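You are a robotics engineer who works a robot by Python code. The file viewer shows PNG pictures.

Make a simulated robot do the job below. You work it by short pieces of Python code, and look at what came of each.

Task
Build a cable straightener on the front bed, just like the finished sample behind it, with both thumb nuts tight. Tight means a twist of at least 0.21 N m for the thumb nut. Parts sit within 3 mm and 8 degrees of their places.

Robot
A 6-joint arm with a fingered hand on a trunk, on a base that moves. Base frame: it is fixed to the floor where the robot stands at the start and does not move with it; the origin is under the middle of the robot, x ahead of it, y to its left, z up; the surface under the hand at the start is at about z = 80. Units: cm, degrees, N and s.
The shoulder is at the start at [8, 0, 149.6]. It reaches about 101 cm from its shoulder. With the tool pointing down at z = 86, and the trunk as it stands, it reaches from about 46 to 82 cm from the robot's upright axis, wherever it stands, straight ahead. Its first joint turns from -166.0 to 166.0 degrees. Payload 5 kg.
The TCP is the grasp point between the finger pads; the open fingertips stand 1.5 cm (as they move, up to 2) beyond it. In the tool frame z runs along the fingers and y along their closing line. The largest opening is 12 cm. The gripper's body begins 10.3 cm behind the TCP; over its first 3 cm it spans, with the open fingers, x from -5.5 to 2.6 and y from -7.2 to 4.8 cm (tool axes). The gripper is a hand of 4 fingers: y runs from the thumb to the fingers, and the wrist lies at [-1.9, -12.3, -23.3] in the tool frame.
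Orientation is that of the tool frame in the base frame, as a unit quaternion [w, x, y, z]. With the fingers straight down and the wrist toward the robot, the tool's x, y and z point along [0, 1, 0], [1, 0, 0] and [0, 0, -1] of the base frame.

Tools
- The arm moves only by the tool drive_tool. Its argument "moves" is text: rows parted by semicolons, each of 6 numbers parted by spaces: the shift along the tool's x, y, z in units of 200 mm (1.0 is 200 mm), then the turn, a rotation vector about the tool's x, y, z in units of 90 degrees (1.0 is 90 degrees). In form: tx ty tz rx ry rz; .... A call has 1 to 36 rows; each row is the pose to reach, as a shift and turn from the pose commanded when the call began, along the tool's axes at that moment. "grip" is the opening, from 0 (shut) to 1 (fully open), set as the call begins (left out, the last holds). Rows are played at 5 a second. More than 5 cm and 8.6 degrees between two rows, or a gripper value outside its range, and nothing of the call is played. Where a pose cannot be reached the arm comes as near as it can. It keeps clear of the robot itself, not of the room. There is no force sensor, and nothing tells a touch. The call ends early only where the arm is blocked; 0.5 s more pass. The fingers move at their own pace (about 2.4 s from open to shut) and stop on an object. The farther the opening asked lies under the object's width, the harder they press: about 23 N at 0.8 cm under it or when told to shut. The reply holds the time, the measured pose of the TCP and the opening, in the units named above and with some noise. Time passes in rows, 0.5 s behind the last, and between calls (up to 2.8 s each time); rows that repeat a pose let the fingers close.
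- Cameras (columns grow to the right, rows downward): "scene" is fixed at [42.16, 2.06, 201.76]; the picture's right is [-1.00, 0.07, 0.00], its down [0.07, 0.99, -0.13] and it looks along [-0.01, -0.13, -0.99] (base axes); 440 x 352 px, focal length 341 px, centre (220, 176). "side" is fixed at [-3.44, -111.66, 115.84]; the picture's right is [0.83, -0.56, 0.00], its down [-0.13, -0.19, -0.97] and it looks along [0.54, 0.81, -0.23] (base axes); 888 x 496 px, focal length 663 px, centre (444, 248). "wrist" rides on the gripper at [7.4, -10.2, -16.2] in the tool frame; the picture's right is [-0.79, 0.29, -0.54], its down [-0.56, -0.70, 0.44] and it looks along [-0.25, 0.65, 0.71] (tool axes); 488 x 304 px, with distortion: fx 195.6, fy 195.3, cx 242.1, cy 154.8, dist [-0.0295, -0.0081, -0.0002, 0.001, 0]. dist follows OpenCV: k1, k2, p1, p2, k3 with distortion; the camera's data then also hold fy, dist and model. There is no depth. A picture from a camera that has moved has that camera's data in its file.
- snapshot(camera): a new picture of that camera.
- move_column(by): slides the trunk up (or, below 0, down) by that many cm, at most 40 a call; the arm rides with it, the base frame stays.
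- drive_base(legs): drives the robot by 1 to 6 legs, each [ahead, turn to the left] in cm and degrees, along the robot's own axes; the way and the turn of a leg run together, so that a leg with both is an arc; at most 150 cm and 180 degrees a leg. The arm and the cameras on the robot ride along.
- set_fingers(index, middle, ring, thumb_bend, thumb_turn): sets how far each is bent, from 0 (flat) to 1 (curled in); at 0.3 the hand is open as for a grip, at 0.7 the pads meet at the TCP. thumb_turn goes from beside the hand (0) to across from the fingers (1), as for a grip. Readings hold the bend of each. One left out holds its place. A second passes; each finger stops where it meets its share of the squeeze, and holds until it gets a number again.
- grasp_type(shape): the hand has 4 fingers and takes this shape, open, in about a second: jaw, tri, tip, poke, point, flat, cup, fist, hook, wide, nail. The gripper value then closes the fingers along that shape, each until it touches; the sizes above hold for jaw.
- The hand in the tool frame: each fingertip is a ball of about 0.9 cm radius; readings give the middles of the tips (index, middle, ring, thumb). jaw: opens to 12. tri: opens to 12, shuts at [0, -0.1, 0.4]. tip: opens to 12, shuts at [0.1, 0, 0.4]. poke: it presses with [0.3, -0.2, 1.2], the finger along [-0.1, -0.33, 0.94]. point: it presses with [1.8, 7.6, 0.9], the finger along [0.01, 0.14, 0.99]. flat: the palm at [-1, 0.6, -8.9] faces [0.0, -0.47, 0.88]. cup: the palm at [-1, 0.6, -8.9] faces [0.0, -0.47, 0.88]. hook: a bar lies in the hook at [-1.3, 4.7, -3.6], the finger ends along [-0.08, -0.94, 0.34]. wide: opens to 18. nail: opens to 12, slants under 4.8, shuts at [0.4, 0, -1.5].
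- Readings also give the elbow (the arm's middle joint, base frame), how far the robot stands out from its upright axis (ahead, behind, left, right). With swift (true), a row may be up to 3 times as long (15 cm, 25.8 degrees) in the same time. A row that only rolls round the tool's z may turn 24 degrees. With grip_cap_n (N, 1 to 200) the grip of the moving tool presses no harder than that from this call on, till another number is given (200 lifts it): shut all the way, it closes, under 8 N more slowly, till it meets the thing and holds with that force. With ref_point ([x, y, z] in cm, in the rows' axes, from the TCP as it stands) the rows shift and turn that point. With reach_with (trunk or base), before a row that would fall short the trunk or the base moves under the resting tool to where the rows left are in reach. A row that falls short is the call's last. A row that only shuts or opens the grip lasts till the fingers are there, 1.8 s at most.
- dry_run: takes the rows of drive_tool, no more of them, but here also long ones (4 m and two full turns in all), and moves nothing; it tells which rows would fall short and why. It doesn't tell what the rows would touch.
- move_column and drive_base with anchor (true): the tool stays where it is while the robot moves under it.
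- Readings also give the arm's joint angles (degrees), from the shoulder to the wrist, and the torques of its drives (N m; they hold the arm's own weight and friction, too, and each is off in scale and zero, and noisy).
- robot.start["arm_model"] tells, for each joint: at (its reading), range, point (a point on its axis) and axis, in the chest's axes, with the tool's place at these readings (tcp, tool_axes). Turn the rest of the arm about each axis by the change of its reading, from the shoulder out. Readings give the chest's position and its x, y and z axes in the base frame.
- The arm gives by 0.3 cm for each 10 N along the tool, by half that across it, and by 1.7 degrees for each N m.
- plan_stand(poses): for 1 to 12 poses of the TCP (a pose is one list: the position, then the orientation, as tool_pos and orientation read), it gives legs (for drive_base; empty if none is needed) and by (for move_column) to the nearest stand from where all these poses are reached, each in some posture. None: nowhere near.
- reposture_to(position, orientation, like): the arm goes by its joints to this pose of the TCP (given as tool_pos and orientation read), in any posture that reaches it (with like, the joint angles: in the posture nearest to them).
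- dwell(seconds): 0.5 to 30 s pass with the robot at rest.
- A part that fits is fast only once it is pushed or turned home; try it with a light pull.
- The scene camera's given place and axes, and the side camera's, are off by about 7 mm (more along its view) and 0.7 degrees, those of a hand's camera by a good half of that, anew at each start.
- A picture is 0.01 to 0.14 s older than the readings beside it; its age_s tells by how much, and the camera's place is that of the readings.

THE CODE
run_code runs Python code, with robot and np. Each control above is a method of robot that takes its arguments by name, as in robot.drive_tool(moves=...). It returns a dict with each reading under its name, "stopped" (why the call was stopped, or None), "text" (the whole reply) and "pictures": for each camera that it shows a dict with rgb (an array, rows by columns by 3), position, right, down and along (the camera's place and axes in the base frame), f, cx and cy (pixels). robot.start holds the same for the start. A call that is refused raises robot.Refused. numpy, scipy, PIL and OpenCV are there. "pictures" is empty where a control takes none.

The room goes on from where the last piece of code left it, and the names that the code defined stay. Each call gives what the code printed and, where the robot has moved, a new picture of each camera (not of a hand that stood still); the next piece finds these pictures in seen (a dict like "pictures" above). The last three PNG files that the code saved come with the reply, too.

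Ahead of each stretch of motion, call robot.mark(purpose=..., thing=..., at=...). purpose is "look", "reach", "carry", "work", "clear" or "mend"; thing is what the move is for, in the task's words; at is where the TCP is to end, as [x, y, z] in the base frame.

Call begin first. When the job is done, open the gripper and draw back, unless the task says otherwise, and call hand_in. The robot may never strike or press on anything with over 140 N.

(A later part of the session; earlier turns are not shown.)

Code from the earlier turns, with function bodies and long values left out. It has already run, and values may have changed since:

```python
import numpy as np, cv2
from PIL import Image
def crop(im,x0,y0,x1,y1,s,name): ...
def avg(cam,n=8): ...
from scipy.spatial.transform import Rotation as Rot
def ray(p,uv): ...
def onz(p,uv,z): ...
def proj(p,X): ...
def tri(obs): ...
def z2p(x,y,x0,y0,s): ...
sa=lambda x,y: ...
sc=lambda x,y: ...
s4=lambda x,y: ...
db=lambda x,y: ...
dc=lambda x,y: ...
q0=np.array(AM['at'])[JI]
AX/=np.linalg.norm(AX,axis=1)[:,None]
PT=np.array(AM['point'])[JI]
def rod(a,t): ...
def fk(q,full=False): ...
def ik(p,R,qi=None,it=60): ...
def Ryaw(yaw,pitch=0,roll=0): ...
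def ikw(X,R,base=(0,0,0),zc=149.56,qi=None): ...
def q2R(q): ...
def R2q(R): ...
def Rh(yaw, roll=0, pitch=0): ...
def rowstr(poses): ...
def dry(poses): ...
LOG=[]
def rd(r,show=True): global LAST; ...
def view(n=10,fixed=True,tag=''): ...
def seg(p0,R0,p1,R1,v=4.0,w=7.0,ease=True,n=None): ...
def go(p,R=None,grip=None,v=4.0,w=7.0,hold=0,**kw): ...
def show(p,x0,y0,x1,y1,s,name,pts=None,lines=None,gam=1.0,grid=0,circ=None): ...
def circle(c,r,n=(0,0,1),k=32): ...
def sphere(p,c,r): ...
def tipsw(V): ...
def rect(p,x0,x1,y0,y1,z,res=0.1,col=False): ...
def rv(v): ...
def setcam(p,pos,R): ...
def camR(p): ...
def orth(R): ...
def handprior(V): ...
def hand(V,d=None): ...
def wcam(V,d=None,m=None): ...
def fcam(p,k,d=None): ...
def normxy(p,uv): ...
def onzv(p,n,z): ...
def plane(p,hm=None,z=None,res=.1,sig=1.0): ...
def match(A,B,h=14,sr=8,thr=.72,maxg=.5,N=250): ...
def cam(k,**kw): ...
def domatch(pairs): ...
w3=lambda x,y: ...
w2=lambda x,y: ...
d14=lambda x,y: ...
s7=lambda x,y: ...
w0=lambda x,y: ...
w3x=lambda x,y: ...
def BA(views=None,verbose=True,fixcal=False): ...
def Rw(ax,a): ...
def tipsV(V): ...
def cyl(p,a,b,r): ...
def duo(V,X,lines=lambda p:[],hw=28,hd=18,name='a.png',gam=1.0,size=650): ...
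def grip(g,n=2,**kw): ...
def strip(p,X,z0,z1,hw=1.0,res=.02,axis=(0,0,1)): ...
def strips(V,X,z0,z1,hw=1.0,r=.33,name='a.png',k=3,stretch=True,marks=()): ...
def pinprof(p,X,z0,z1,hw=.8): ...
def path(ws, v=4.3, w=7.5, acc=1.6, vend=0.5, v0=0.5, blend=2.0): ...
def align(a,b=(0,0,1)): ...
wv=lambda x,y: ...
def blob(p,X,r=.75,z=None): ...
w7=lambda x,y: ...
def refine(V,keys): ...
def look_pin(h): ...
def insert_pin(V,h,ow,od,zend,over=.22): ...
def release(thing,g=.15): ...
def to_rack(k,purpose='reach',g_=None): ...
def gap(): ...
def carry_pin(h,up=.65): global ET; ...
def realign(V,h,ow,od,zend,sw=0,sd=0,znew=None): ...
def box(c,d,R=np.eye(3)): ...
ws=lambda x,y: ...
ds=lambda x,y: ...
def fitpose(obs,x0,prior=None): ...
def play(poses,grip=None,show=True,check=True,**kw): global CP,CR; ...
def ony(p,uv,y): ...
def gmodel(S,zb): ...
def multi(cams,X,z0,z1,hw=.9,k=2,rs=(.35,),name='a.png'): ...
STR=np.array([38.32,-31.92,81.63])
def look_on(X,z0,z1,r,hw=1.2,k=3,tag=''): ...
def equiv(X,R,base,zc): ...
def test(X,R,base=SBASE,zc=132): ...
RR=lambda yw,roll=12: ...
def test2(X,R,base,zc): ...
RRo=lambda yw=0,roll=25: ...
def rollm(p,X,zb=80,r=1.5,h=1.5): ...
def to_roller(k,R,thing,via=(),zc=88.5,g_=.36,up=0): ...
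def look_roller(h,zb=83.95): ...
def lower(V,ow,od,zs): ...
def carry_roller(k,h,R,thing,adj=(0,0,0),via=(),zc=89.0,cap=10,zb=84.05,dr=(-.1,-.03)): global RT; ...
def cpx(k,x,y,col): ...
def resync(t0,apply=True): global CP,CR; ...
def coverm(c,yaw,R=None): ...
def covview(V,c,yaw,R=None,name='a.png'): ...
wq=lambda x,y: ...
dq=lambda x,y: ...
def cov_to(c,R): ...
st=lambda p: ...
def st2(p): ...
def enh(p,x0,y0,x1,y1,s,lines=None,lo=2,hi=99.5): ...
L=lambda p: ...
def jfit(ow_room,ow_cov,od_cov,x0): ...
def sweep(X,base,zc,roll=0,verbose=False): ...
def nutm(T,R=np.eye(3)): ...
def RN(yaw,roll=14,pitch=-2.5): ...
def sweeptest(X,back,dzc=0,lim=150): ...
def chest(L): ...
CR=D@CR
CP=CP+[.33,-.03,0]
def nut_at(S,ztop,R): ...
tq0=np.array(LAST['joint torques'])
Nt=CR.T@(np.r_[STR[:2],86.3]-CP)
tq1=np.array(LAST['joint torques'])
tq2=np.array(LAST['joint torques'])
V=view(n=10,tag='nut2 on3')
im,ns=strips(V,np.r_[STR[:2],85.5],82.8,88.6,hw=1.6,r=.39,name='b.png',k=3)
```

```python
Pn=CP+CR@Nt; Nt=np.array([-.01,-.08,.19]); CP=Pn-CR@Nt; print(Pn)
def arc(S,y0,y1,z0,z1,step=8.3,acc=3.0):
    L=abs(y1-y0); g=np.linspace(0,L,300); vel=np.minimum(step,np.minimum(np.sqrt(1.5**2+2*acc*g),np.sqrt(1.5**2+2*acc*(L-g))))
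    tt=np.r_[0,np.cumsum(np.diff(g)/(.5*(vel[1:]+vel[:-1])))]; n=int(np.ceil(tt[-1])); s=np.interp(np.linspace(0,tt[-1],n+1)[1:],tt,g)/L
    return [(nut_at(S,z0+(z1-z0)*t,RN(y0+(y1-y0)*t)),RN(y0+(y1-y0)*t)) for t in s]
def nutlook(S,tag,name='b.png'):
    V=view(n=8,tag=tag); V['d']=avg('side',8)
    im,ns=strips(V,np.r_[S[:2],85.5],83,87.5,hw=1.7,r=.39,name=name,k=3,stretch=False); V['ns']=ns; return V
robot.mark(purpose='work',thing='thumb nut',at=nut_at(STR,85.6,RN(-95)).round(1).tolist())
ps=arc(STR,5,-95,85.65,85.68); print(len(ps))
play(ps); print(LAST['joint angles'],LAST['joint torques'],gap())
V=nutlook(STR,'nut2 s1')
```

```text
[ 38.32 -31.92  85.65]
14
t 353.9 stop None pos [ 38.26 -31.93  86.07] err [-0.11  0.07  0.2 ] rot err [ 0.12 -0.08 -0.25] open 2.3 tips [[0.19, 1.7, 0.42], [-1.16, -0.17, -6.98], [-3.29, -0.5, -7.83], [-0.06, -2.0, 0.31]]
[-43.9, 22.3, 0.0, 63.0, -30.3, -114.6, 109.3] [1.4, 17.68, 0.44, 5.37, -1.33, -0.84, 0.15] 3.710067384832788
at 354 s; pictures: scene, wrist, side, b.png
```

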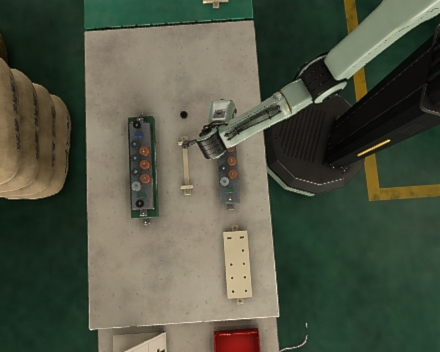

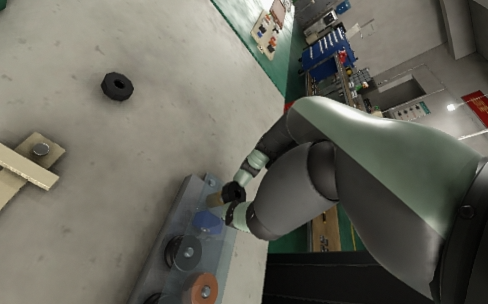

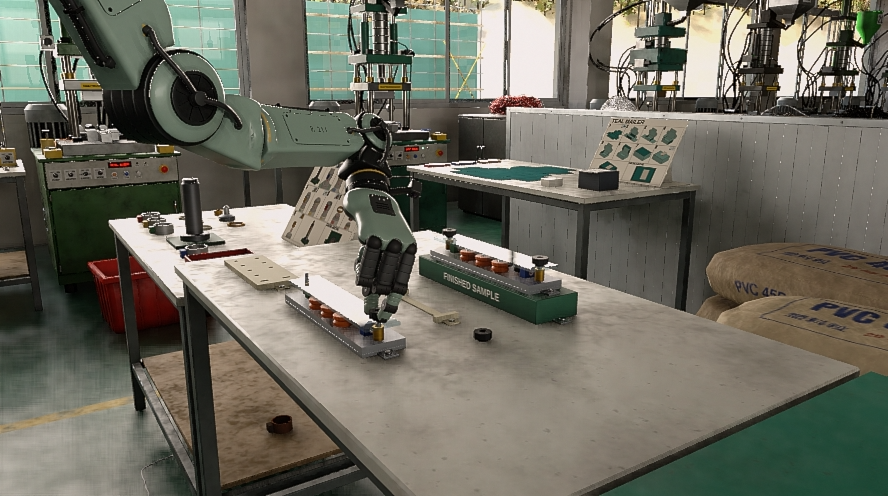

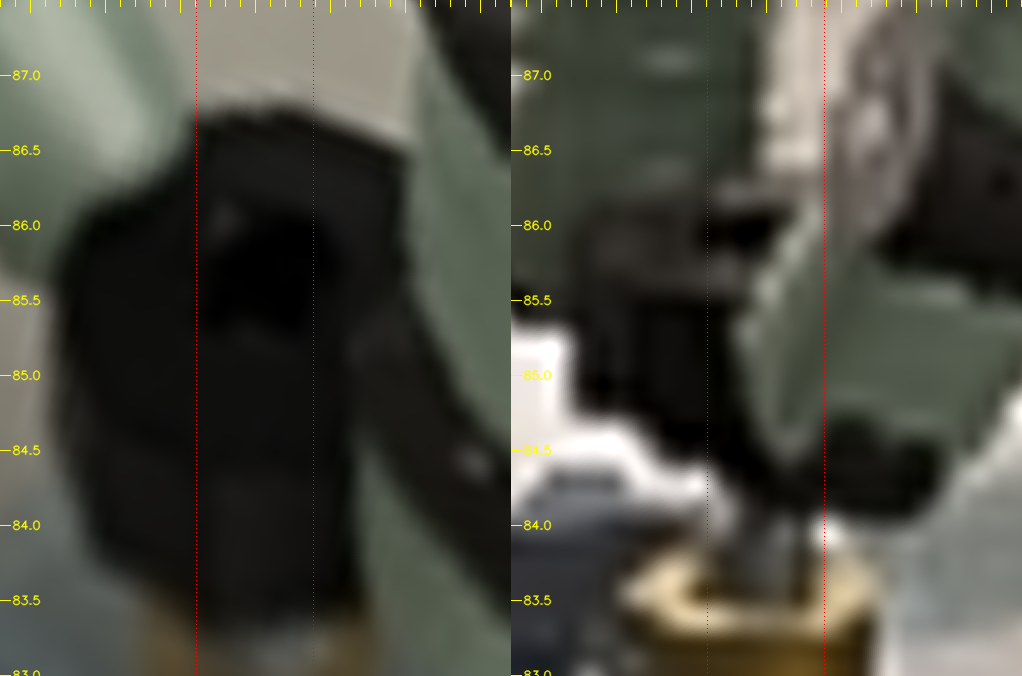

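```python
def back(S,y0,y1,z,g=.37,up=1.5,step=15,acc=4.0):
    L=abs(y1-y0); gg=np.linspace(0,L,300); vel=np.minimum(step,np.minimum(np.sqrt(2**2+2*acc*gg),np.sqrt(1.5**2+2*acc*(L-gg))))
    tt=np.r_[0,np.cumsum(np.diff(gg)/(.5*(vel[1:]+vel[:-1])))]; n=int(np.ceil(tt[-1])); s=np.interp(np.linspace(0,tt[-1],n+1)[1:],tt,gg)
    ps=[(nut_at(S,z,RN(y0)),RN(y0))]*2
    for a in s:
        h=up*min(1,np.sqrt(a/25),np.sqrt(max(L-a,0)/25)); y=y0+np.sign(y1-y0)*a; ps.append((nut_at(S,z+h,RN(y)),RN(y)))
    return play(ps,grip=g,swift=True)
robot.mark(purpose='reach',thing='thumb nut',at=nut_at(STR,85.95,RN(155)).round(1).tolist())
back(STR,-95,155,85.95); print(LAST['joint angles'],LAST['joint torques'])
V=nutlook(STR,'nut2 b1')
```

```text
Traceback (most recent call last):
  File "code126", line 9, in <module>
    back(STR,-95,155,85.95); print(LAST['joint angles'],LAST['joint torques'])
    ~~~~^^^^^^^^^^^^^^^^^^^
  File "code126", line 7, in back
    return play(ps,grip=g,swift=True)
  File "code49", line 8, in play
    if not t.startswith('every row'): raise RuntimeError(t)
                                      ^^^^^^^^^^^^^^^^^^^^^
RuntimeError: would fall short: row 16, 17, 18, 19, 20, 21, 22 (row 16: joint 5 at its end (1 is at the shoulder); short by 0.1 cm and 182.0 degrees; another posture of the arm reaches the last pose; with reach_with the robot looks for a place from which the rows are in reach)
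fingertips at the last pose, as now bent (base frame): [[36.4, -31.2, 86.0], [38.3, -32.7, 93.3], [39.5, -31.1, 94.6], [40.0, -32.7, 85.9]]
at 354 s; pictures: scene, wrist, side
```

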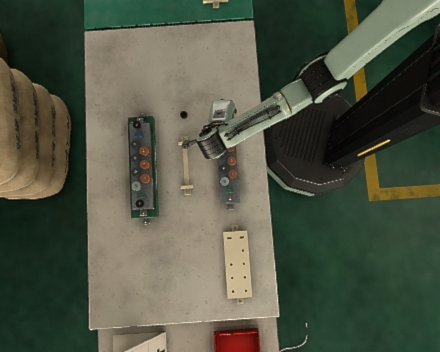

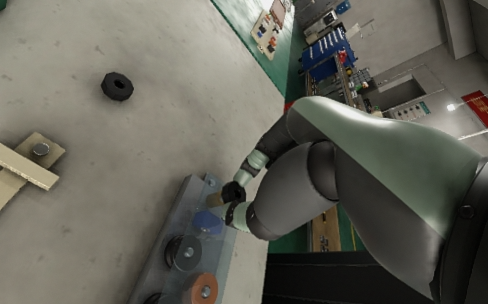

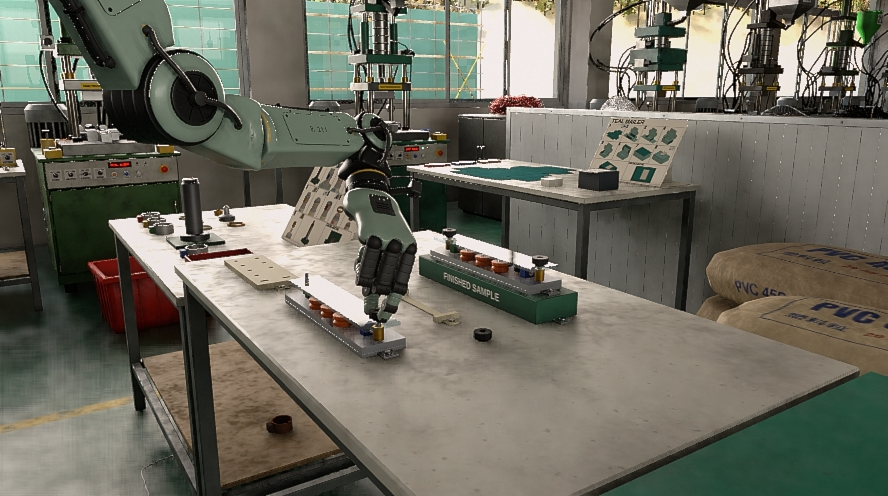

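```python
def rowstr(poses):
    out=[]; prev=np.zeros(3)
    for p,R in poses:
        t=CR.T@(np.array(p,float)-CP)/20; w=Rot.from_matrix(CR.T@R).as_rotvec(); n=np.linalg.norm(w)
        if n>1e-6:
            alt=w-2*np.pi*w/n
            if np.linalg.norm(alt-prev)<np.linalg.norm(w-prev): w=alt
        prev=w; out.append(' '.join('%.5f'%v for v in np.r_[t,w/(np.pi/2)]))
    return '; '.join(out)
for ye in (145,155,165): print(ye,dry(arc(STR,-95,ye,87.4,85.95,step=15)).split('\n')[0])
```

```text
145 would fall short: row 1 (row 1: joint 5 at its end (1 is at the shoulder); short by 1.0 cm and 1.0 degrees; another posture of the arm reaches the last pose; with reach_with the robot looks for a place from which the rows are in reach)
155 would fall short: row 1 (row 1: joint 5 at its end (1 is at the shoulder); short by 1.0 cm and 1.0 degrees; another posture of the arm reaches the last pose; with reach_with the robot looks for a place from which the rows are in reach)
165 would fall short: row 1, 21, 22 (row 1: joint 5 at its end (1 is at the shoulder); short by 1.0 cm and 1.0 degrees; no clear posture reaches the last pose from here; it does with the base 30.0 cm ahead and 0.0 to the left; it does with the tool turned by [-4.0, -14.0, -4.0] degrees about the base axes; with reach_with the robot looks for a place from which the rows are in reach)
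at 354 s; pictures: scene, wrist, side
```

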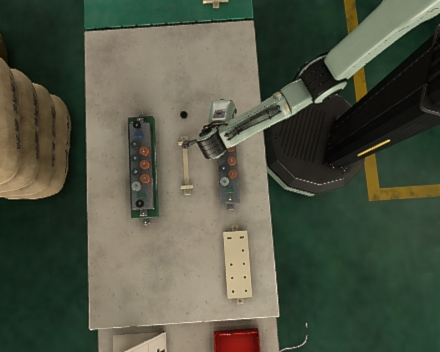

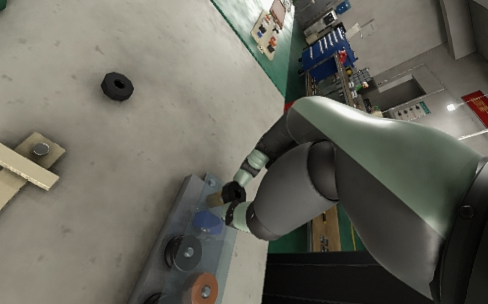

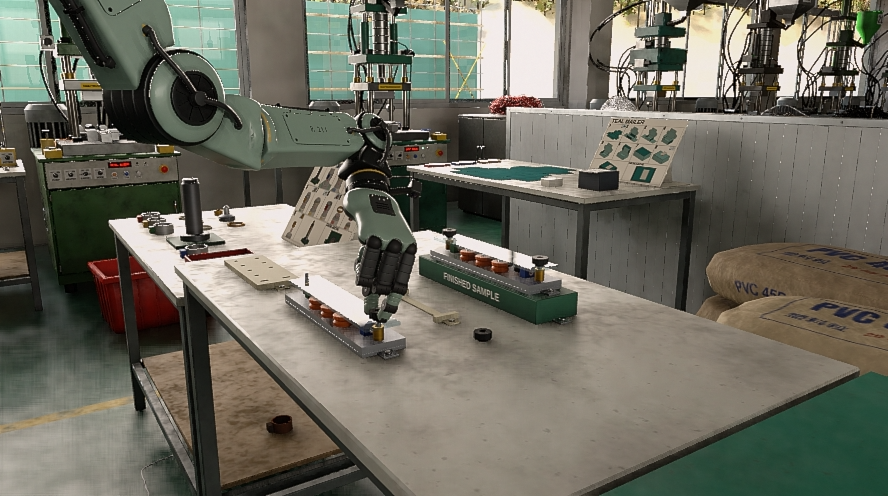

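```python
def back(S,y0,y1,z,g=.37,up=1.5,step=15,acc=4.0):
    L=abs(y1-y0); gg=np.linspace(0,L,300); vel=np.minimum(step,np.minimum(np.sqrt(2**2+2*acc*gg),np.sqrt(1.5**2+2*acc*(L-gg))))
    tt=np.r_[0,np.cumsum(np.diff(gg)/(.5*(vel[1:]+vel[:-1])))]; n=int(np.ceil(tt[-1])); s=np.interp(np.linspace(0,tt[-1],n+1)[1:],tt,gg)
    zc=(CP+CR@Nt)[2]; ps=[(nut_at(S,zc+(z-zc)*.5,RN(y0)),RN(y0))]*2
    for a in s:
        h=up*min(1,a/25,max(L-a,0)/20); y=y0+np.sign(y1-y0)*a; ps.append((nut_at(S,z+h,RN(y)),RN(y)))
    return play(ps,grip=g,swift=True)
back(STR,-95,155,85.95); print(LAST['joint angles'],LAST['joint torques'])
V=nutlook(STR,'nut2 b1')
```

```text
t 359.2 stop None pos [ 38.27 -31.92  86.3 ] err [0.04 0.02 0.16] rot err [ 0.23  0.2  -0.36] open 4.6 tips [[0.13, 3.15, 0.38], [-1.06, -0.51, -5.67], [-3.35, -0.87, -6.63], [-0.03, -3.2, 0.26]]
[-19.2, 23.9, 0.0, 60.5, 29.3, -115.1, -154.5] [-0.17, 19.5, 0.39, 7.4, 0.8, -0.84, 0.11]
at 359 s; pictures: scene, wrist, side, b.png
```

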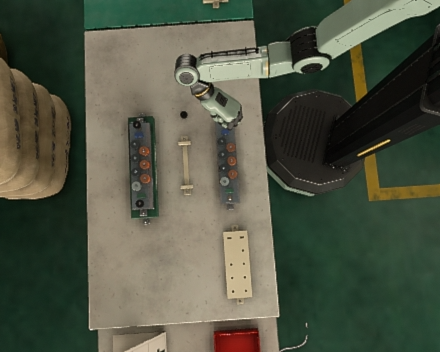

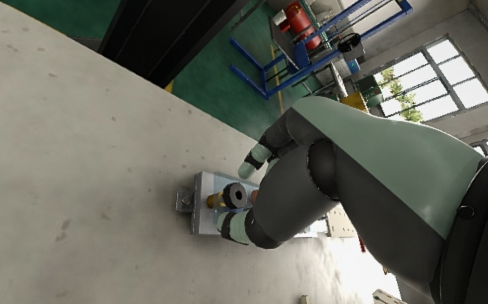

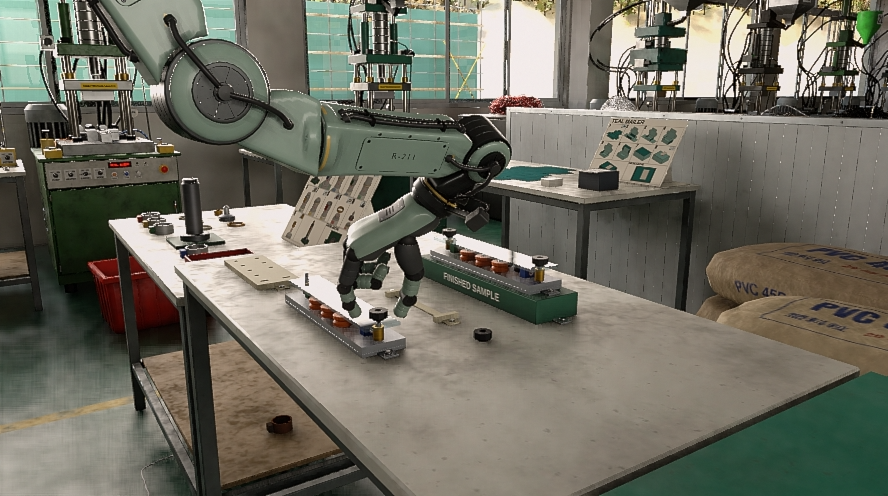

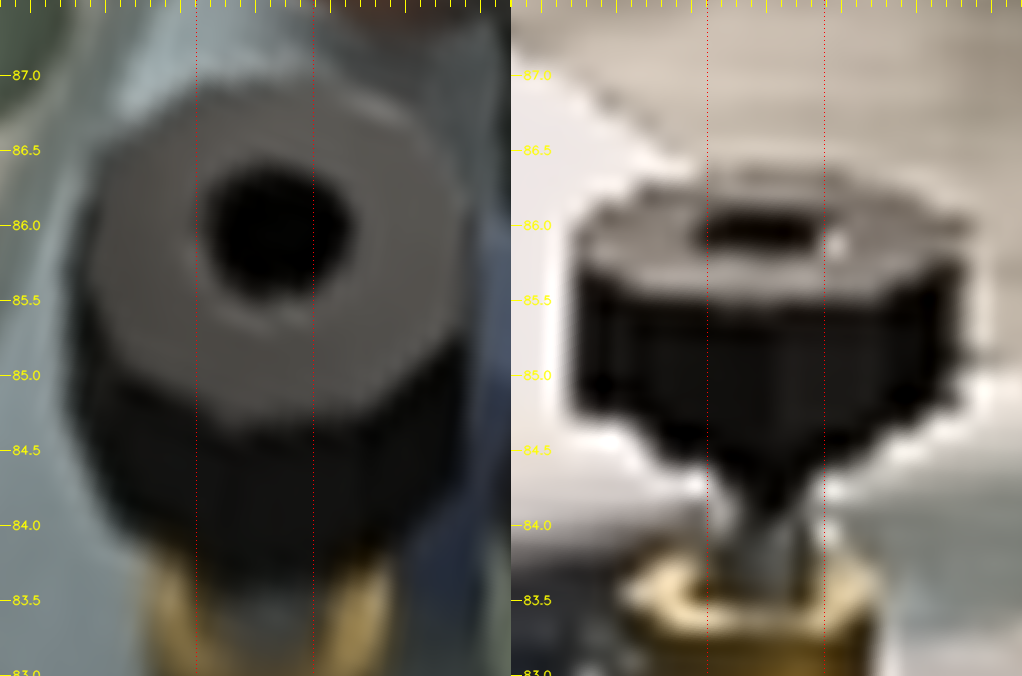

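```python
VB=[V]
def stroke(S,y0,y1,z0,z1,cap=14,step=8.3):
    robot.mark(purpose='work',thing='thumb nut',at=nut_at(S,z1,RN(y1)).round(1).tolist())
    grip(0,1,grip_cap_n=cap,show=False); t0=LAST['joint torques']; g0=gap()
    play(arc(S,y0,y1,z0,z1,step=step)); print('gap',round(g0,2),round(gap(),2),t0,LAST['joint torques'])
stroke(STR,155,-90,85.85,85.68)
V=nutlook(STR,'nut2 s2')
```

```text
t 368.0 stop None pos [ 38.41 -31.93  86.08] err [0.03 0.06 0.21] rot err [ 0.03 -0.23 -0.38] open 2.34 tips [[0.26, 1.87, 0.53], [-1.1, -0.21, -6.92], [-3.34, -0.38, -7.81], [0.12, -2.31, 0.28]]
gap 4.18 4.19 [0.27, 20.13, 0.08, 6.89, 0.83, -0.88, 0.02] [1.28, 15.34, 0.38, 5.44, -1.44, -1.64, -0.01]
at 368 s; pictures: scene, wrist, side, b.png
```

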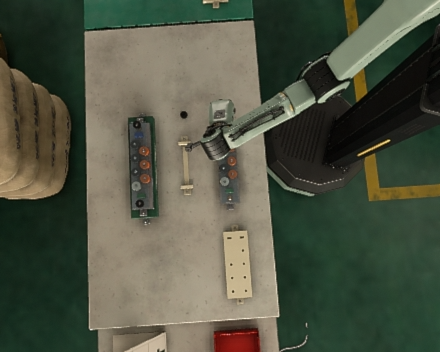

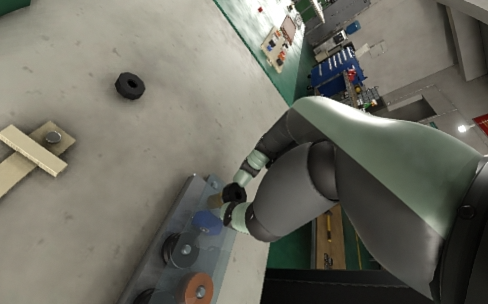

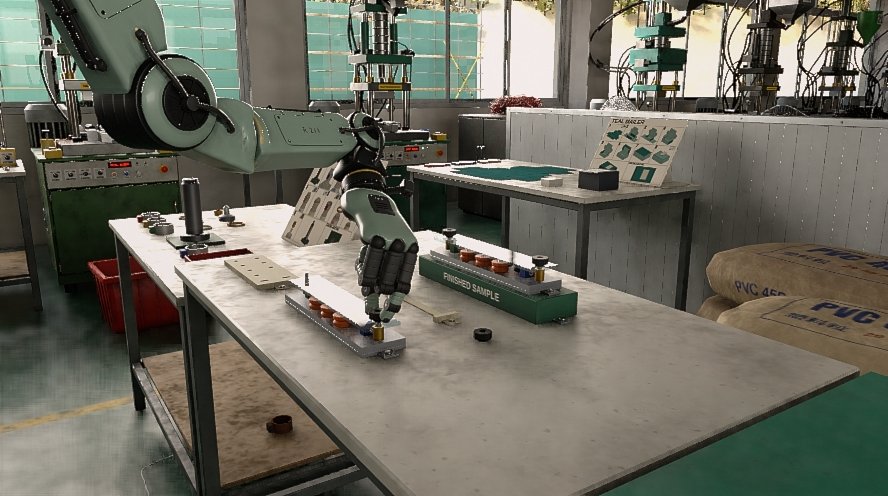

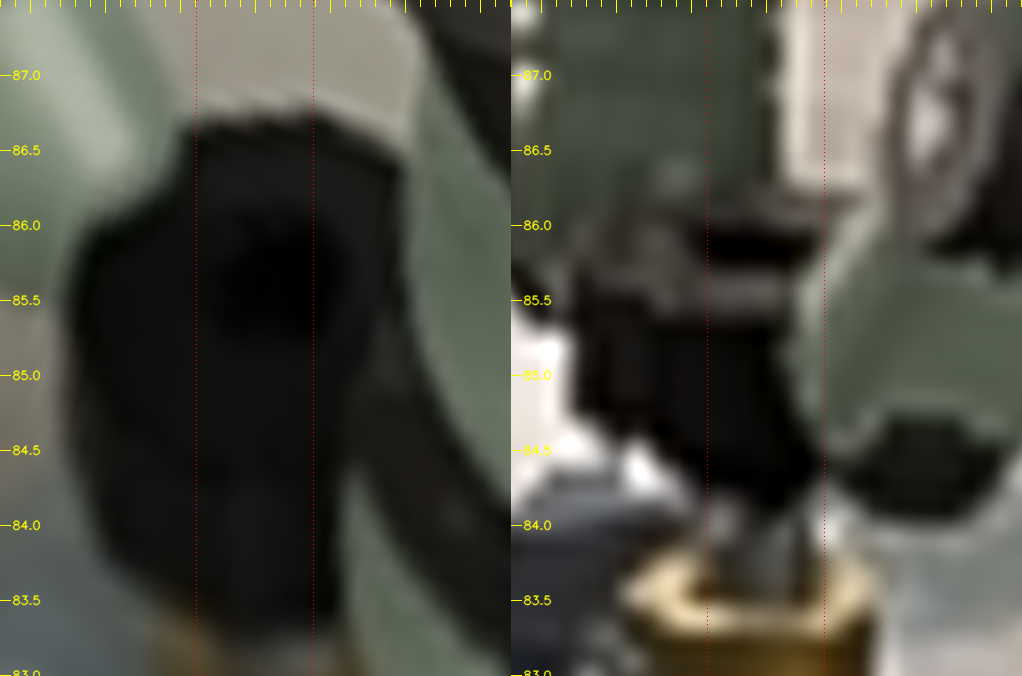

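```python
def nutz(V,S,zg):
    im,s,z,n=strip(fcam(V['d'],'d'),np.r_[S[:2],85.5],zg-.8,zg+.6,.3,.01); g=im.mean((1,2)); z=np.array(z).ravel()
    m=np.abs(z-zg)<.3; i=np.argmin(np.where(m,g,1e9)); w=np.clip((g[max(i-22,0):i+23].max()+g[i])/2-g,0,None)*(np.abs(z-z[i])<.2); zb=(w*z).sum()/w.sum()
    d=np.gradient(g); m=(z<zb-.25)&(z>zb-.7); w=np.clip(np.abs(d)*m-np.abs(d*m).max()*.4,0,None); ze=(w*z).sum()/w.sum()
    return round(zb,3),round(ze,3)
print(nutz(VB[0],STR,85.95))
ztop=85.86
for k in range(2):
    robot.mark(purpose='reach',thing='thumb nut',at=nut_at(STR,ztop,RN(150)).round(1).tolist())
    back(STR,-90,150,ztop-.08)
    V=nutlook(STR,'nut2 b',name=None); VB.append(V); print('nutz',nutz(V,STR,ztop))
    stroke(STR,150,-90,ztop-.08,ztop-.17); ztop-=.085
robot.mark(purpose='reach',thing='thumb nut',at=nut_at(STR,ztop,RN(150)).round(1).tolist())
back(STR,-90,150,ztop-.08); V=nutlook(STR,'nut2 b',name=None); VB.append(V); print('nutz',nutz(V,STR,ztop))
def series(Vs,S):
    Image.fromarray(np.vstack([multi([wcam(v) for v in Vs],np.r_[S[:2],85.5],82.5,87.2,hw=1.6,k=2,name=None),multi([fcam(v['d'],'d') for v in Vs],np.r_[S[:2],85.5],83,86.7,hw=1.6,k=2,name=None)])).save('a.png')
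series(VB[-4:],STR)
```

```text
(np.float64(85.962), np.float64(85.509))
t 374.0 stop None pos [ 38.18 -31.85  86.06] err [-0.05  0.08  0.09] rot err [0.18 0.18 0.18] open 4.6 tips [[-0.05, 3.12, 0.45], [-1.05, -0.37, -5.57], [-3.35, -0.82, -6.65], [0.08, -3.35, 0.38]]
nutz (np.float64(85.844), np.float64(85.391))
t 382.6 stop None pos [ 38.42 -31.96  86.  ] err [0.04 0.03 0.12] rot err [ 0.28  0.25 -0.2 ] open 2.16 tips [[0.11, 1.76, 0.53], [-1.14, -0.34, -6.94], [-3.35, -0.59, -7.76], [0.13, -2.19, 0.24]]
gap 3.95 3.96 [0.18, 20.4, 0.36, 7.0, 0.86, -0.95, 0.08] [0.06, 15.95, 0.25, 6.28, -1.05, -1.42, -0.08]
t 388.6 stop None pos [ 38.21 -31.94  86.03] err [-0.02 -0.01  0.15] rot err [0.34 0.4  0.12] open 4.49 tips [[0.03, 3.11, 0.49], [-1.02, -0.46, -5.6], [-3.28, -0.75, -6.57], [0.04, -3.25, 0.29]]
nutz (np.float64(85.785), np.float64(85.356))
t 396.6 stop None pos [ 38.37 -31.87  85.94] err [-0.01  0.12  0.15] rot err [0.08 0.14 0.06] open 1.99 tips [[0.17, 1.8, 0.48], [-1.07, -0.2, -6.97], [-3.26, -0.47, -7.84], [0.15, -2.15, 0.31]]
gap 4.02 3.95 [0.66, 19.98, 0.33, 7.29, 0.73, -0.8, 0.03] [1.21, 16.56, 0.42, 6.05, -1.35, -1.05, 0.06]
t 402.9 stop None pos [ 38.08 -31.87  85.98] err [-0.15  0.06  0.18] rot err [0.29 0.25 0.1 ] open 4.28 tips [[0.08, 3.18, 0.48], [-1.13, -0.3, -5.59], [-3.31, -0.77, -6.58], [-0.04, -3.22, 0.37]]
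nutz (np.float64(85.685), np.float64(85.233))
at 403 s; pictures: scene, wrist, side, a.png
```

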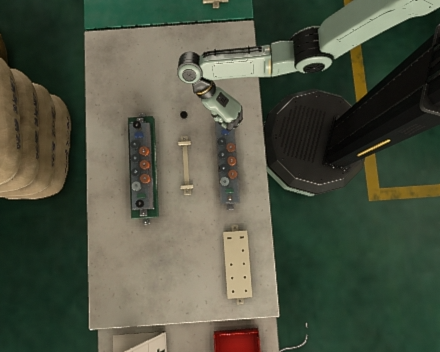

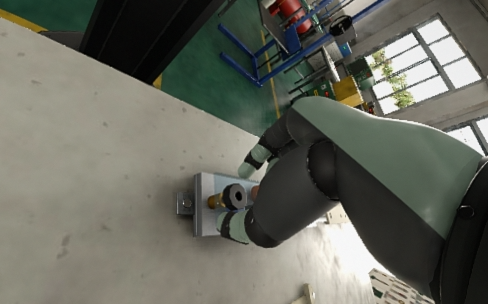

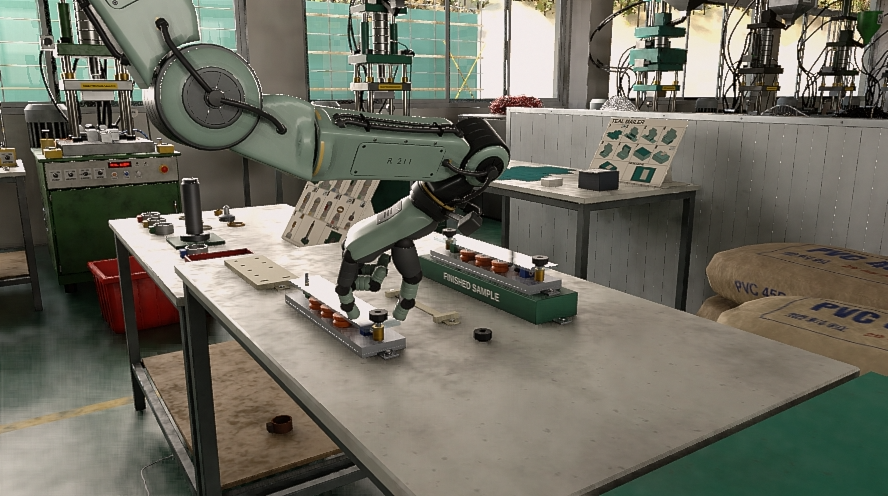

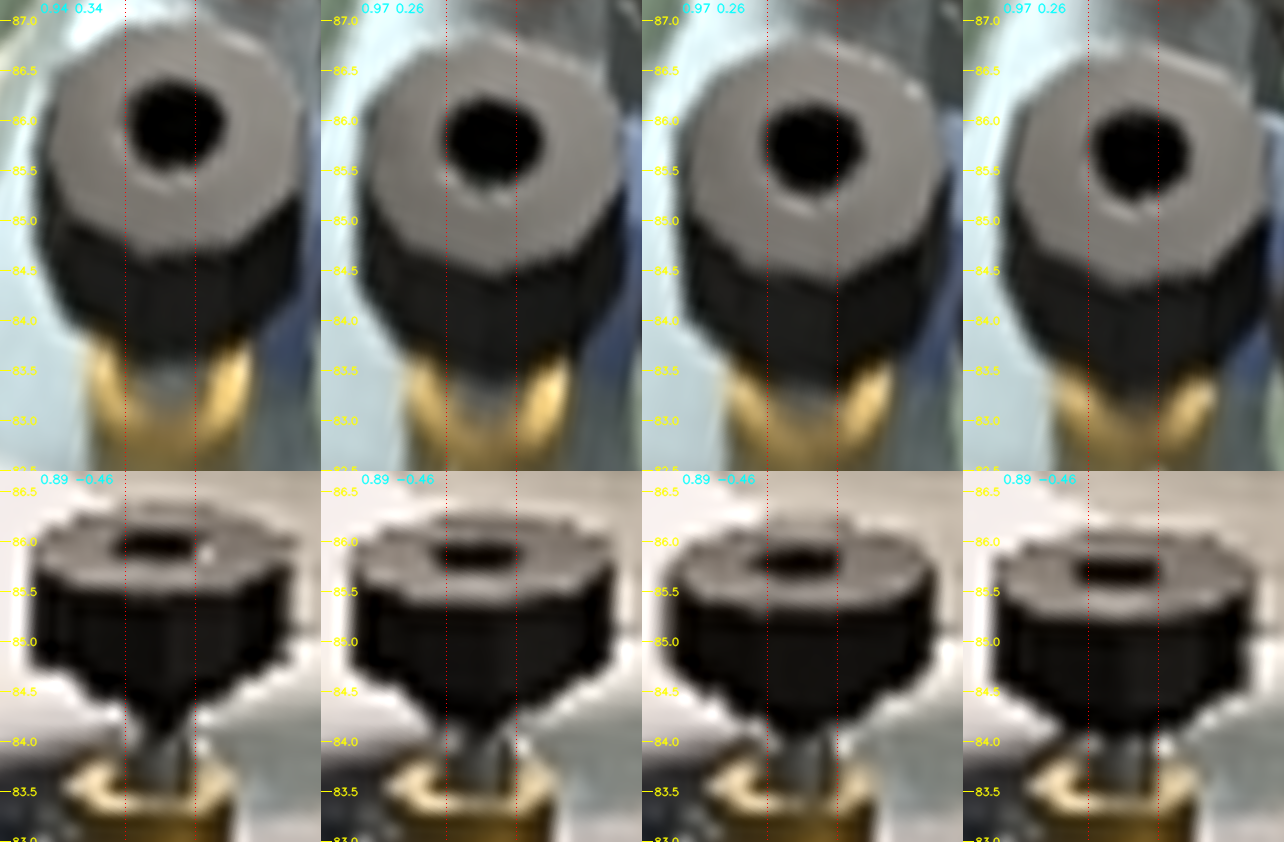

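```python
ztop=85.69
for k in range(3):
    stroke(STR,150,-90,ztop-.05,ztop-.12); ztop-=.085
    if abs(LAST['joint torques'][6])>.22: print('resistance'); break
    robot.mark(purpose='reach',thing='thumb nut',at=nut_at(STR,ztop,RN(150)).round(1).tolist())
    back(STR,-90,150,ztop-.05)
    V=nutlook(STR,'nut2 b',name=None); VB.append(V); zz=nutz(V,STR,ztop); print('nutz',zz,LAST['joint torques'])
    if zz[0]>ztop+.07: print('lagging'); break
series(VB[-4:],STR)
```

```text
t 411.3 stop None pos [ 38.49 -31.77  86.04] err [0.11 0.22 0.28] rot err [ 0.16 -0.34 -0.28] open 1.93 tips [[0.15, 1.81, 0.47], [-1.14, -0.33, -6.9], [-3.34, -0.49, -7.85], [0.11, -2.14, 0.36]]
gap 4.12 3.95 [-0.05, 20.32, 0.38, 7.76, 1.26, -0.84, 0.02] [0.03, 16.09, -0.12, 5.51, -0.5, -1.89, -0.12]
t 417.4 stop None pos [ 38.17 -31.79  85.76] err [-0.06  0.14  0.02] rot err [ 0.56  0.03 -0.08] open 4.41 tips [[0.06, 3.28, 0.51], [-1.08, -0.36, -5.61], [-3.28, -0.97, -6.59], [0.01, -3.22, 0.47]]
nutz (np.float64(85.617), np.float64(85.169)) [0.32, 19.59, 0.17, 7.05, 0.98, -0.94, 0.06]
t 425.6 stop None pos [ 38.36 -31.9   85.8 ] err [-0.02  0.09  0.13] rot err [ 0.18  0.36 -0.07] open 2.18 tips [[0.19, 1.71, 0.45], [-1.09, -0.23, -6.88], [-3.27, -0.46, -7.82], [0.04, -2.2, 0.26]]
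gap 4.18 3.92 [0.03, 18.46, 0.24, 6.32, 1.06, -1.27, 0.04] [1.06, 15.77, 0.73, 6.31, -1.46, -1.54, -0.07]
t 431.6 stop None pos [ 38.12 -31.9   85.78] err [-0.11  0.03  0.12] rot err [ 0.41  0.07 -0.08] open 4.56 tips [[-0.01, 3.05, 0.46], [-1.06, -0.38, -5.6], [-3.29, -0.79, -6.54], [-0.08, -3.18, 0.41]]
nutz (np.float64(85.542), np.float64(85.094)) [-0.22, 18.81, 0.66, 7.36, 0.78, -0.72, 0.07]
t 440.1 stop None pos [ 37.99 -31.88  85.81] err [-0.39  0.11  0.22] rot err [0.22 0.26 0.27] open 1.9 tips [[0.16, 1.84, 0.53], [-1.12, -0.33, -6.86], [-3.34, -0.5, -7.82], [-0.06, -2.09, 0.4]]
gap 4.0 3.94 [-0.35, 18.24, 0.67, 5.99, 1.12, -1.4, 0.1] [2.02, 20.57, 0.25, 7.09, -2.16, 0.44, 0.51]
resistance
at 440 s; pictures: scene, wrist, side, a.png
```

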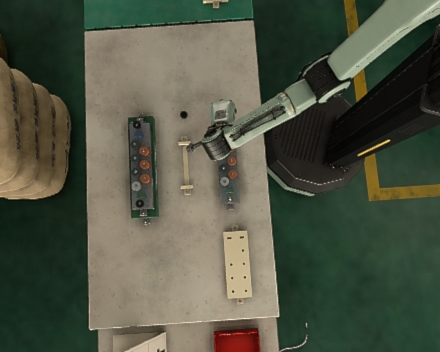

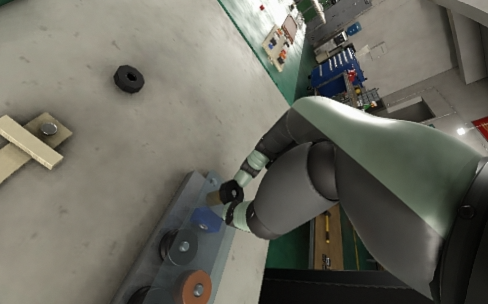

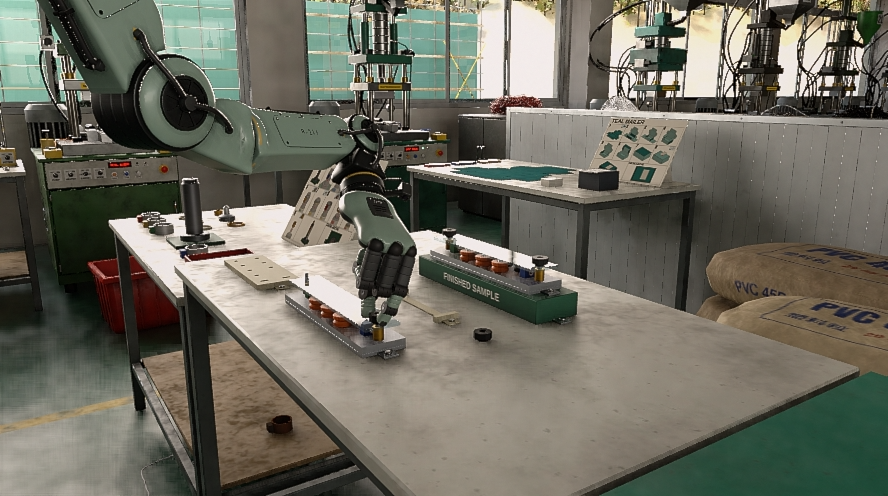

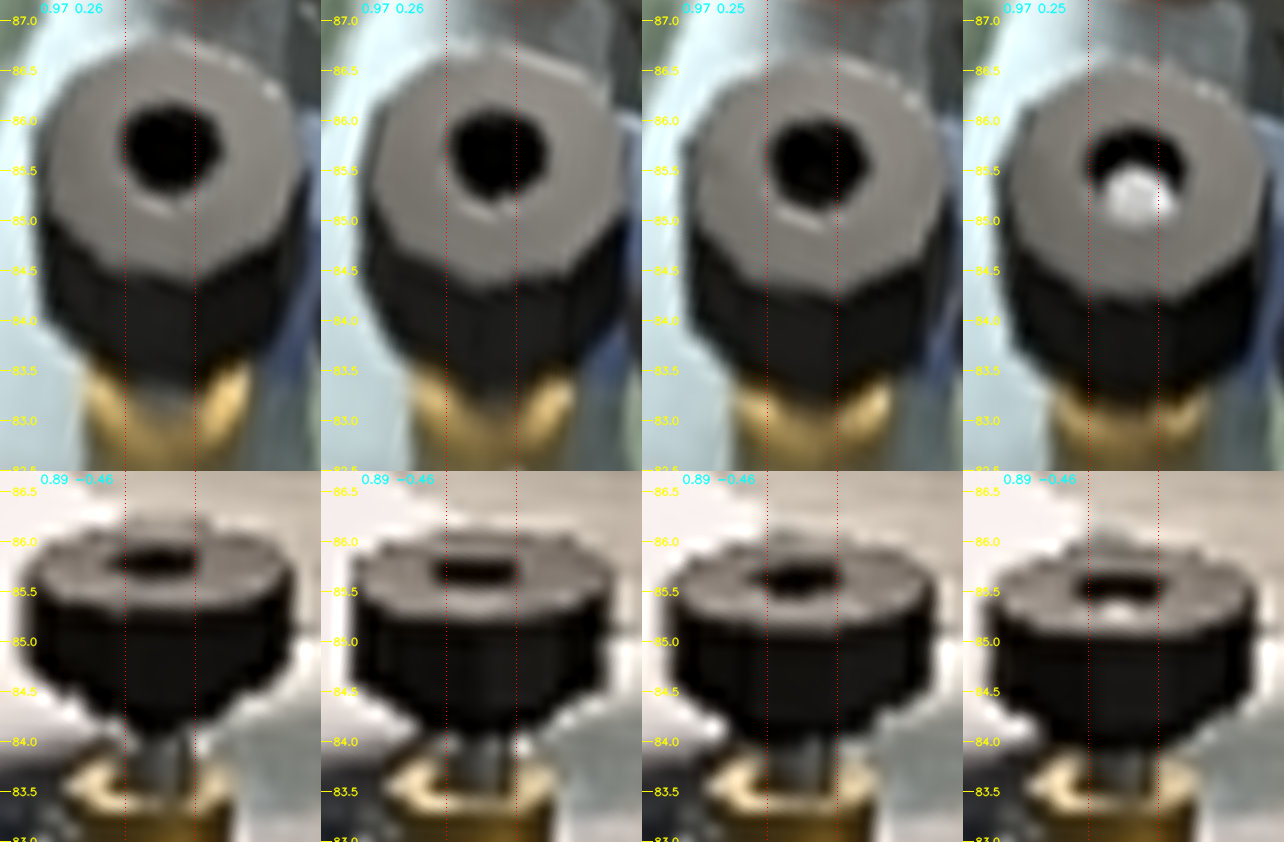

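```python
JI=[0,1,3,4,5,6]
def links(q):
    R=np.eye(3);t=np.zeros(3);out=[]
    for i in range(6):
        p=R@PT[i]+t; a=R@AX[i]; Ri=rod(AX[i],np.radians(q[i]-q0[i])); t=R@(PT[i]-Ri@PT[i])+t; R=R@Ri; out.append((p/100,a,R.copy()))
    return out
def feats(q,j):
    Lk=links(q); pj,aj,_=Lk[j]; g=np.array([0,0,1.]); f=[1.]
    for k in range(j,6):
        f.append(aj@np.cross(Lk[k][0]-pj,g)*3); f+=[aj@np.cross(Lk[k][2][:,i],g) for i in range(3)]
    return np.array(f)
Q=np.array([np.array(l['joint angles'])[JI] for l in LOG]); TQ=np.array([np.array(l['joint torques'])[JI] for l in LOG]); TT=np.array([l['time_s'] for l in LOG]); OP=np.array([l['opening'] for l in LOG])
free=~((TT>349.5)&(OP<3.3)); print(len(Q),free.sum())
GM=[];SG=[]
for j in range(6):
    A=np.array([feats(q,j) for q in Q[free]]); b=TQ[free,j]; w=np.ones(len(b))
    for it in range(8):
        x=np.linalg.solve((A*w[:,None]).T@A+1e-3*np.eye(A.shape[1]),(A*w[:,None]).T@b); r_=b-A@x; s=1.48*np.median(np.abs(r_)); w=1/(1+(r_/(2.5*s))**2)
    GM.append(x); SG.append(s)
SG=np.array(SG); print(SG.round(3))
def wrench(l,X,prior=True):
    q=np.array(l['joint angles'])[JI]; d=np.array(l['joint torques'])[JI]-np.array([feats(q,j)@GM[j] for j in range(6)])
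    A=np.array(l['chest axes']).T; p,R=fk(q); Xc=(p+R@Nt+A.T@np.array([0,0,-.3]))/100; Lk=links(q)
    J=np.array([np.r_[A@np.cross(a,Xc-pp),A@a] for pp,a,_ in Lk]); H=(J/SG[:,None]); P=np.diag([1/20,1/20,1/20,1/.12,1/.12,1/2.])**2*(1 if prior else 1e-4)
    C=np.linalg.inv(H.T@H+P); W=C@H.T@(d/SG); return W,np.sqrt(np.diag(C)),d
for l in LOG[-22:]:
    W,s,d=wrench(l,None); print(l['time_s'],l['opening'],'yaw J7',l['joint angles'][6],'F',W[:3].round(1),'M',W[3:].round(2),'sMz',s[5].round(2),'d',d.round(2))
V=nutlook(STR,'nut2 seat')
```

```text
184 169
[0.37 0.76 0.62 0.09 0.12 0.05]
349.0 2.09 yaw J7 17.0 F [0.5 0.  0.5] M [-0.01  0.   -0.08] sMz 0.09 d [ 0.03  0.76  0.22 -0.1   0.11  0.06]
349.9 2.04 yaw J7 17.3 F [-0.5  0.3  0.6] M [-0.03 -0.02 -0.04] sMz 0.09 d [-0.39 -0.15  0.03 -0.01  0.    0.03]
350.7 2.21 yaw J7 17.5 F [ 0.4  0.6 -3.2] M [-0.03 -0.02  0.  ] sMz 0.09 d [-0.45 -1.08 -1.49  0.27 -0.18  0.02]
353.9 2.3 yaw J7 109.3 F [-1.6 -3.  -5.1] M [-0.02  0.01 -0.14] sMz 0.09 d [ 1.27 -3.4  -2.86  0.01 -0.23  0.09]
359.2 4.6 yaw J7 -154.5 F [0.1 0.4 0.1] M [-0.04  0.   -0.05] sMz 0.09 d [-0.3   0.05  0.38  0.06  0.04  0.05]
361.2 2.5 yaw J7 -154.4 F [ 0.4 -0.1  0.7] M [0.03 0.   0.03] sMz 0.09 d [ 0.14  0.69 -0.13  0.09  0.   -0.04]
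368.0 2.34 yaw J7 105.1 F [-4.5 -3.8 -3.6] M [-0.04 -0.02 -0.07] sMz 0.09 d [ 1.15 -5.28 -2.9  -0.02 -1.12 -0.07]
374.0 4.6 yaw J7 -150.7 F [-0.3  0.8 -0.7] M [-0.09  0.01  0.03] sMz 0.09 d [-0.78 -0.44  0.32 -0.03  0.    0.02]
375.9 2.21 yaw J7 -150.5 F [ 0.3 -0.4  1.8] M [-0.03  0.02  0.02] sMz 0.09 d [ 0.05  1.56 -0.07  0.03 -0.13  0.02]
382.6 2.16 yaw J7 104.8 F [-4.3 -1.4 -2.9] M [-0.06 -0.05  0.01] sMz 0.09 d [-0.07 -4.65 -2.05  0.36 -0.89 -0.14]
388.6 4.49 yaw J7 -150.7 F [-0.6 -0.2  0.2] M [-0.01  0.01 -0.04] sMz 0.09 d [-0.   -0.09 -0.25 -0.04 -0.15  0.07]
390.1 2.28 yaw J7 -150.4 F [ 0.7 -1.   1.1] M [0.02 0.   0.04] sMz 0.09 d [ 0.53  1.09  0.24 -0.1   0.02 -0.03]
396.6 1.99 yaw J7 104.6 F [-2.5 -2.9 -4.2] M [-0.01 -0.   -0.09] sMz 0.09 d [ 1.08 -4.   -2.28  0.06 -0.53 -0.  ]
402.9 4.28 yaw J7 -150.9 F [ 0.3 -0.5  1.2] M [ 0.1  -0.01 -0.07] sMz 0.09 d [ 0.71  0.6  -0.19  0.16 -0.02 -0.  ]
404.6 2.15 yaw J7 -150.8 F [0.7 0.7 2.4] M [ 0.01 -0.   -0.01] sMz 0.09 d [-0.18  1.46  0.72  0.43 -0.01 -0.04]
411.3 1.93 yaw J7 105.3 F [-6.1 -0.4 -3. ] M [ 0.01  0.03 -0.16] sMz 0.09 d [-0.1  -4.57 -2.84  0.92 -1.37 -0.18]
417.4 4.41 yaw J7 -150.9 F [ 0.1 -0.2  1.4] M [ 0.03  0.   -0.01] sMz 0.09 d [ 0.19  0.77  0.01  0.14 -0.12 -0.01]
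419.1 2.19 yaw J7 -150.8 F [-1.4  0.3  1. ] M [ 0.05 -0.    0.05] sMz 0.09 d [-0.1  -0.4  -0.72  0.22 -0.45 -0.02]
425.6 2.18 yaw J7 104.9 F [-4.1 -3.4 -2.6] M [-0.03 -0.03  0.02] sMz 0.09 d [ 0.93 -4.85 -2.01 -0.05 -1.   -0.13]
431.6 4.56 yaw J7 -151.0 F [ 0.3  0.3 -0.5] M [-0.06  0.01  0.01] sMz 0.09 d [-0.35 -0.01  0.33 -0.06  0.1   0.  ]
433.5 2.09 yaw J7 -150.9 F [-2.   0.9  0.9] M [0.02 0.01 0.01] sMz 0.09 d [-0.48 -0.59 -1.06  0.28 -0.58  0.04]
440.1 1.9 yaw J7 104.7 F [ 4.1 -3.4 -4.4] M [-0.04 -0.01 -0.24] sMz 0.09 d [ 1.89  0.03 -1.22 -0.75  0.98  0.45]
at 440 s; pictures: b.png
```

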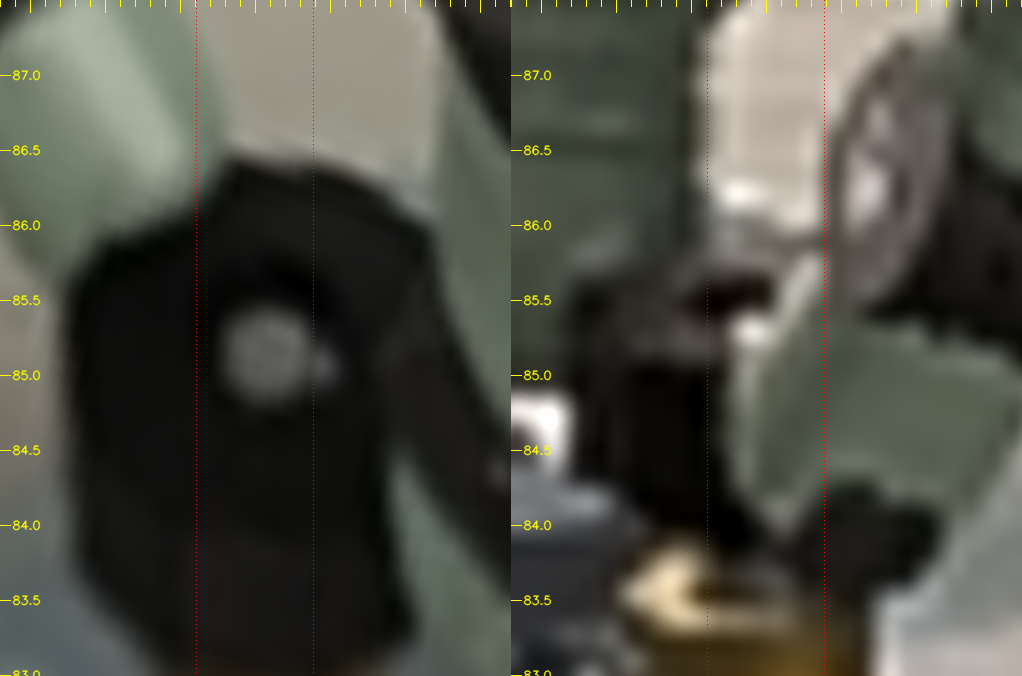

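```python
ztop=85.48
robot.mark(purpose='reach',thing='thumb nut',at=nut_at(STR,ztop,RN(40)).round(1).tolist())
back(STR,-90,40,ztop)
V=nutlook(STR,'nut2 final pre'); V['w']=avg('wrist',20)
def topview(V,S,z,hw=1.7,res=.006,gam=.6):
    p=wcam(V); g=np.arange(-hw,hw,res); X,Y=np.meshgrid(g,-g); P=np.c_[S[0]+X.ravel(),S[1]+Y.ravel(),np.full(X.size,z)]
    uv=proj(p,P).astype(np.float32); im=cv2.remap(p['f32'].astype(np.float32),uv[:,0].reshape(X.shape),uv[:,1].reshape(X.shape),cv2.INTER_CUBIC)
    return np.ascontiguousarray((255*(np.clip(im,0,255)/255)**gam).astype(np.uint8))
Image.fromarray(np.hstack([topview(VB[-1],STR,85.54),topview(V,STR,85.48,gam=.5)])).save('a.png')
```

```text
t 444.5 stop None pos [ 38.41 -31.76  85.74] err [0.07 0.07 0.07] rot err [0.2  0.25 0.27] open 4.54 tips [[-0.07, 3.05, 0.47], [-1.0, -0.53, -5.62], [-3.25, -0.82, -6.47], [-0.03, -3.36, 0.21]]
at 445 s; pictures: scene, wrist, side, b.png, a.png
```

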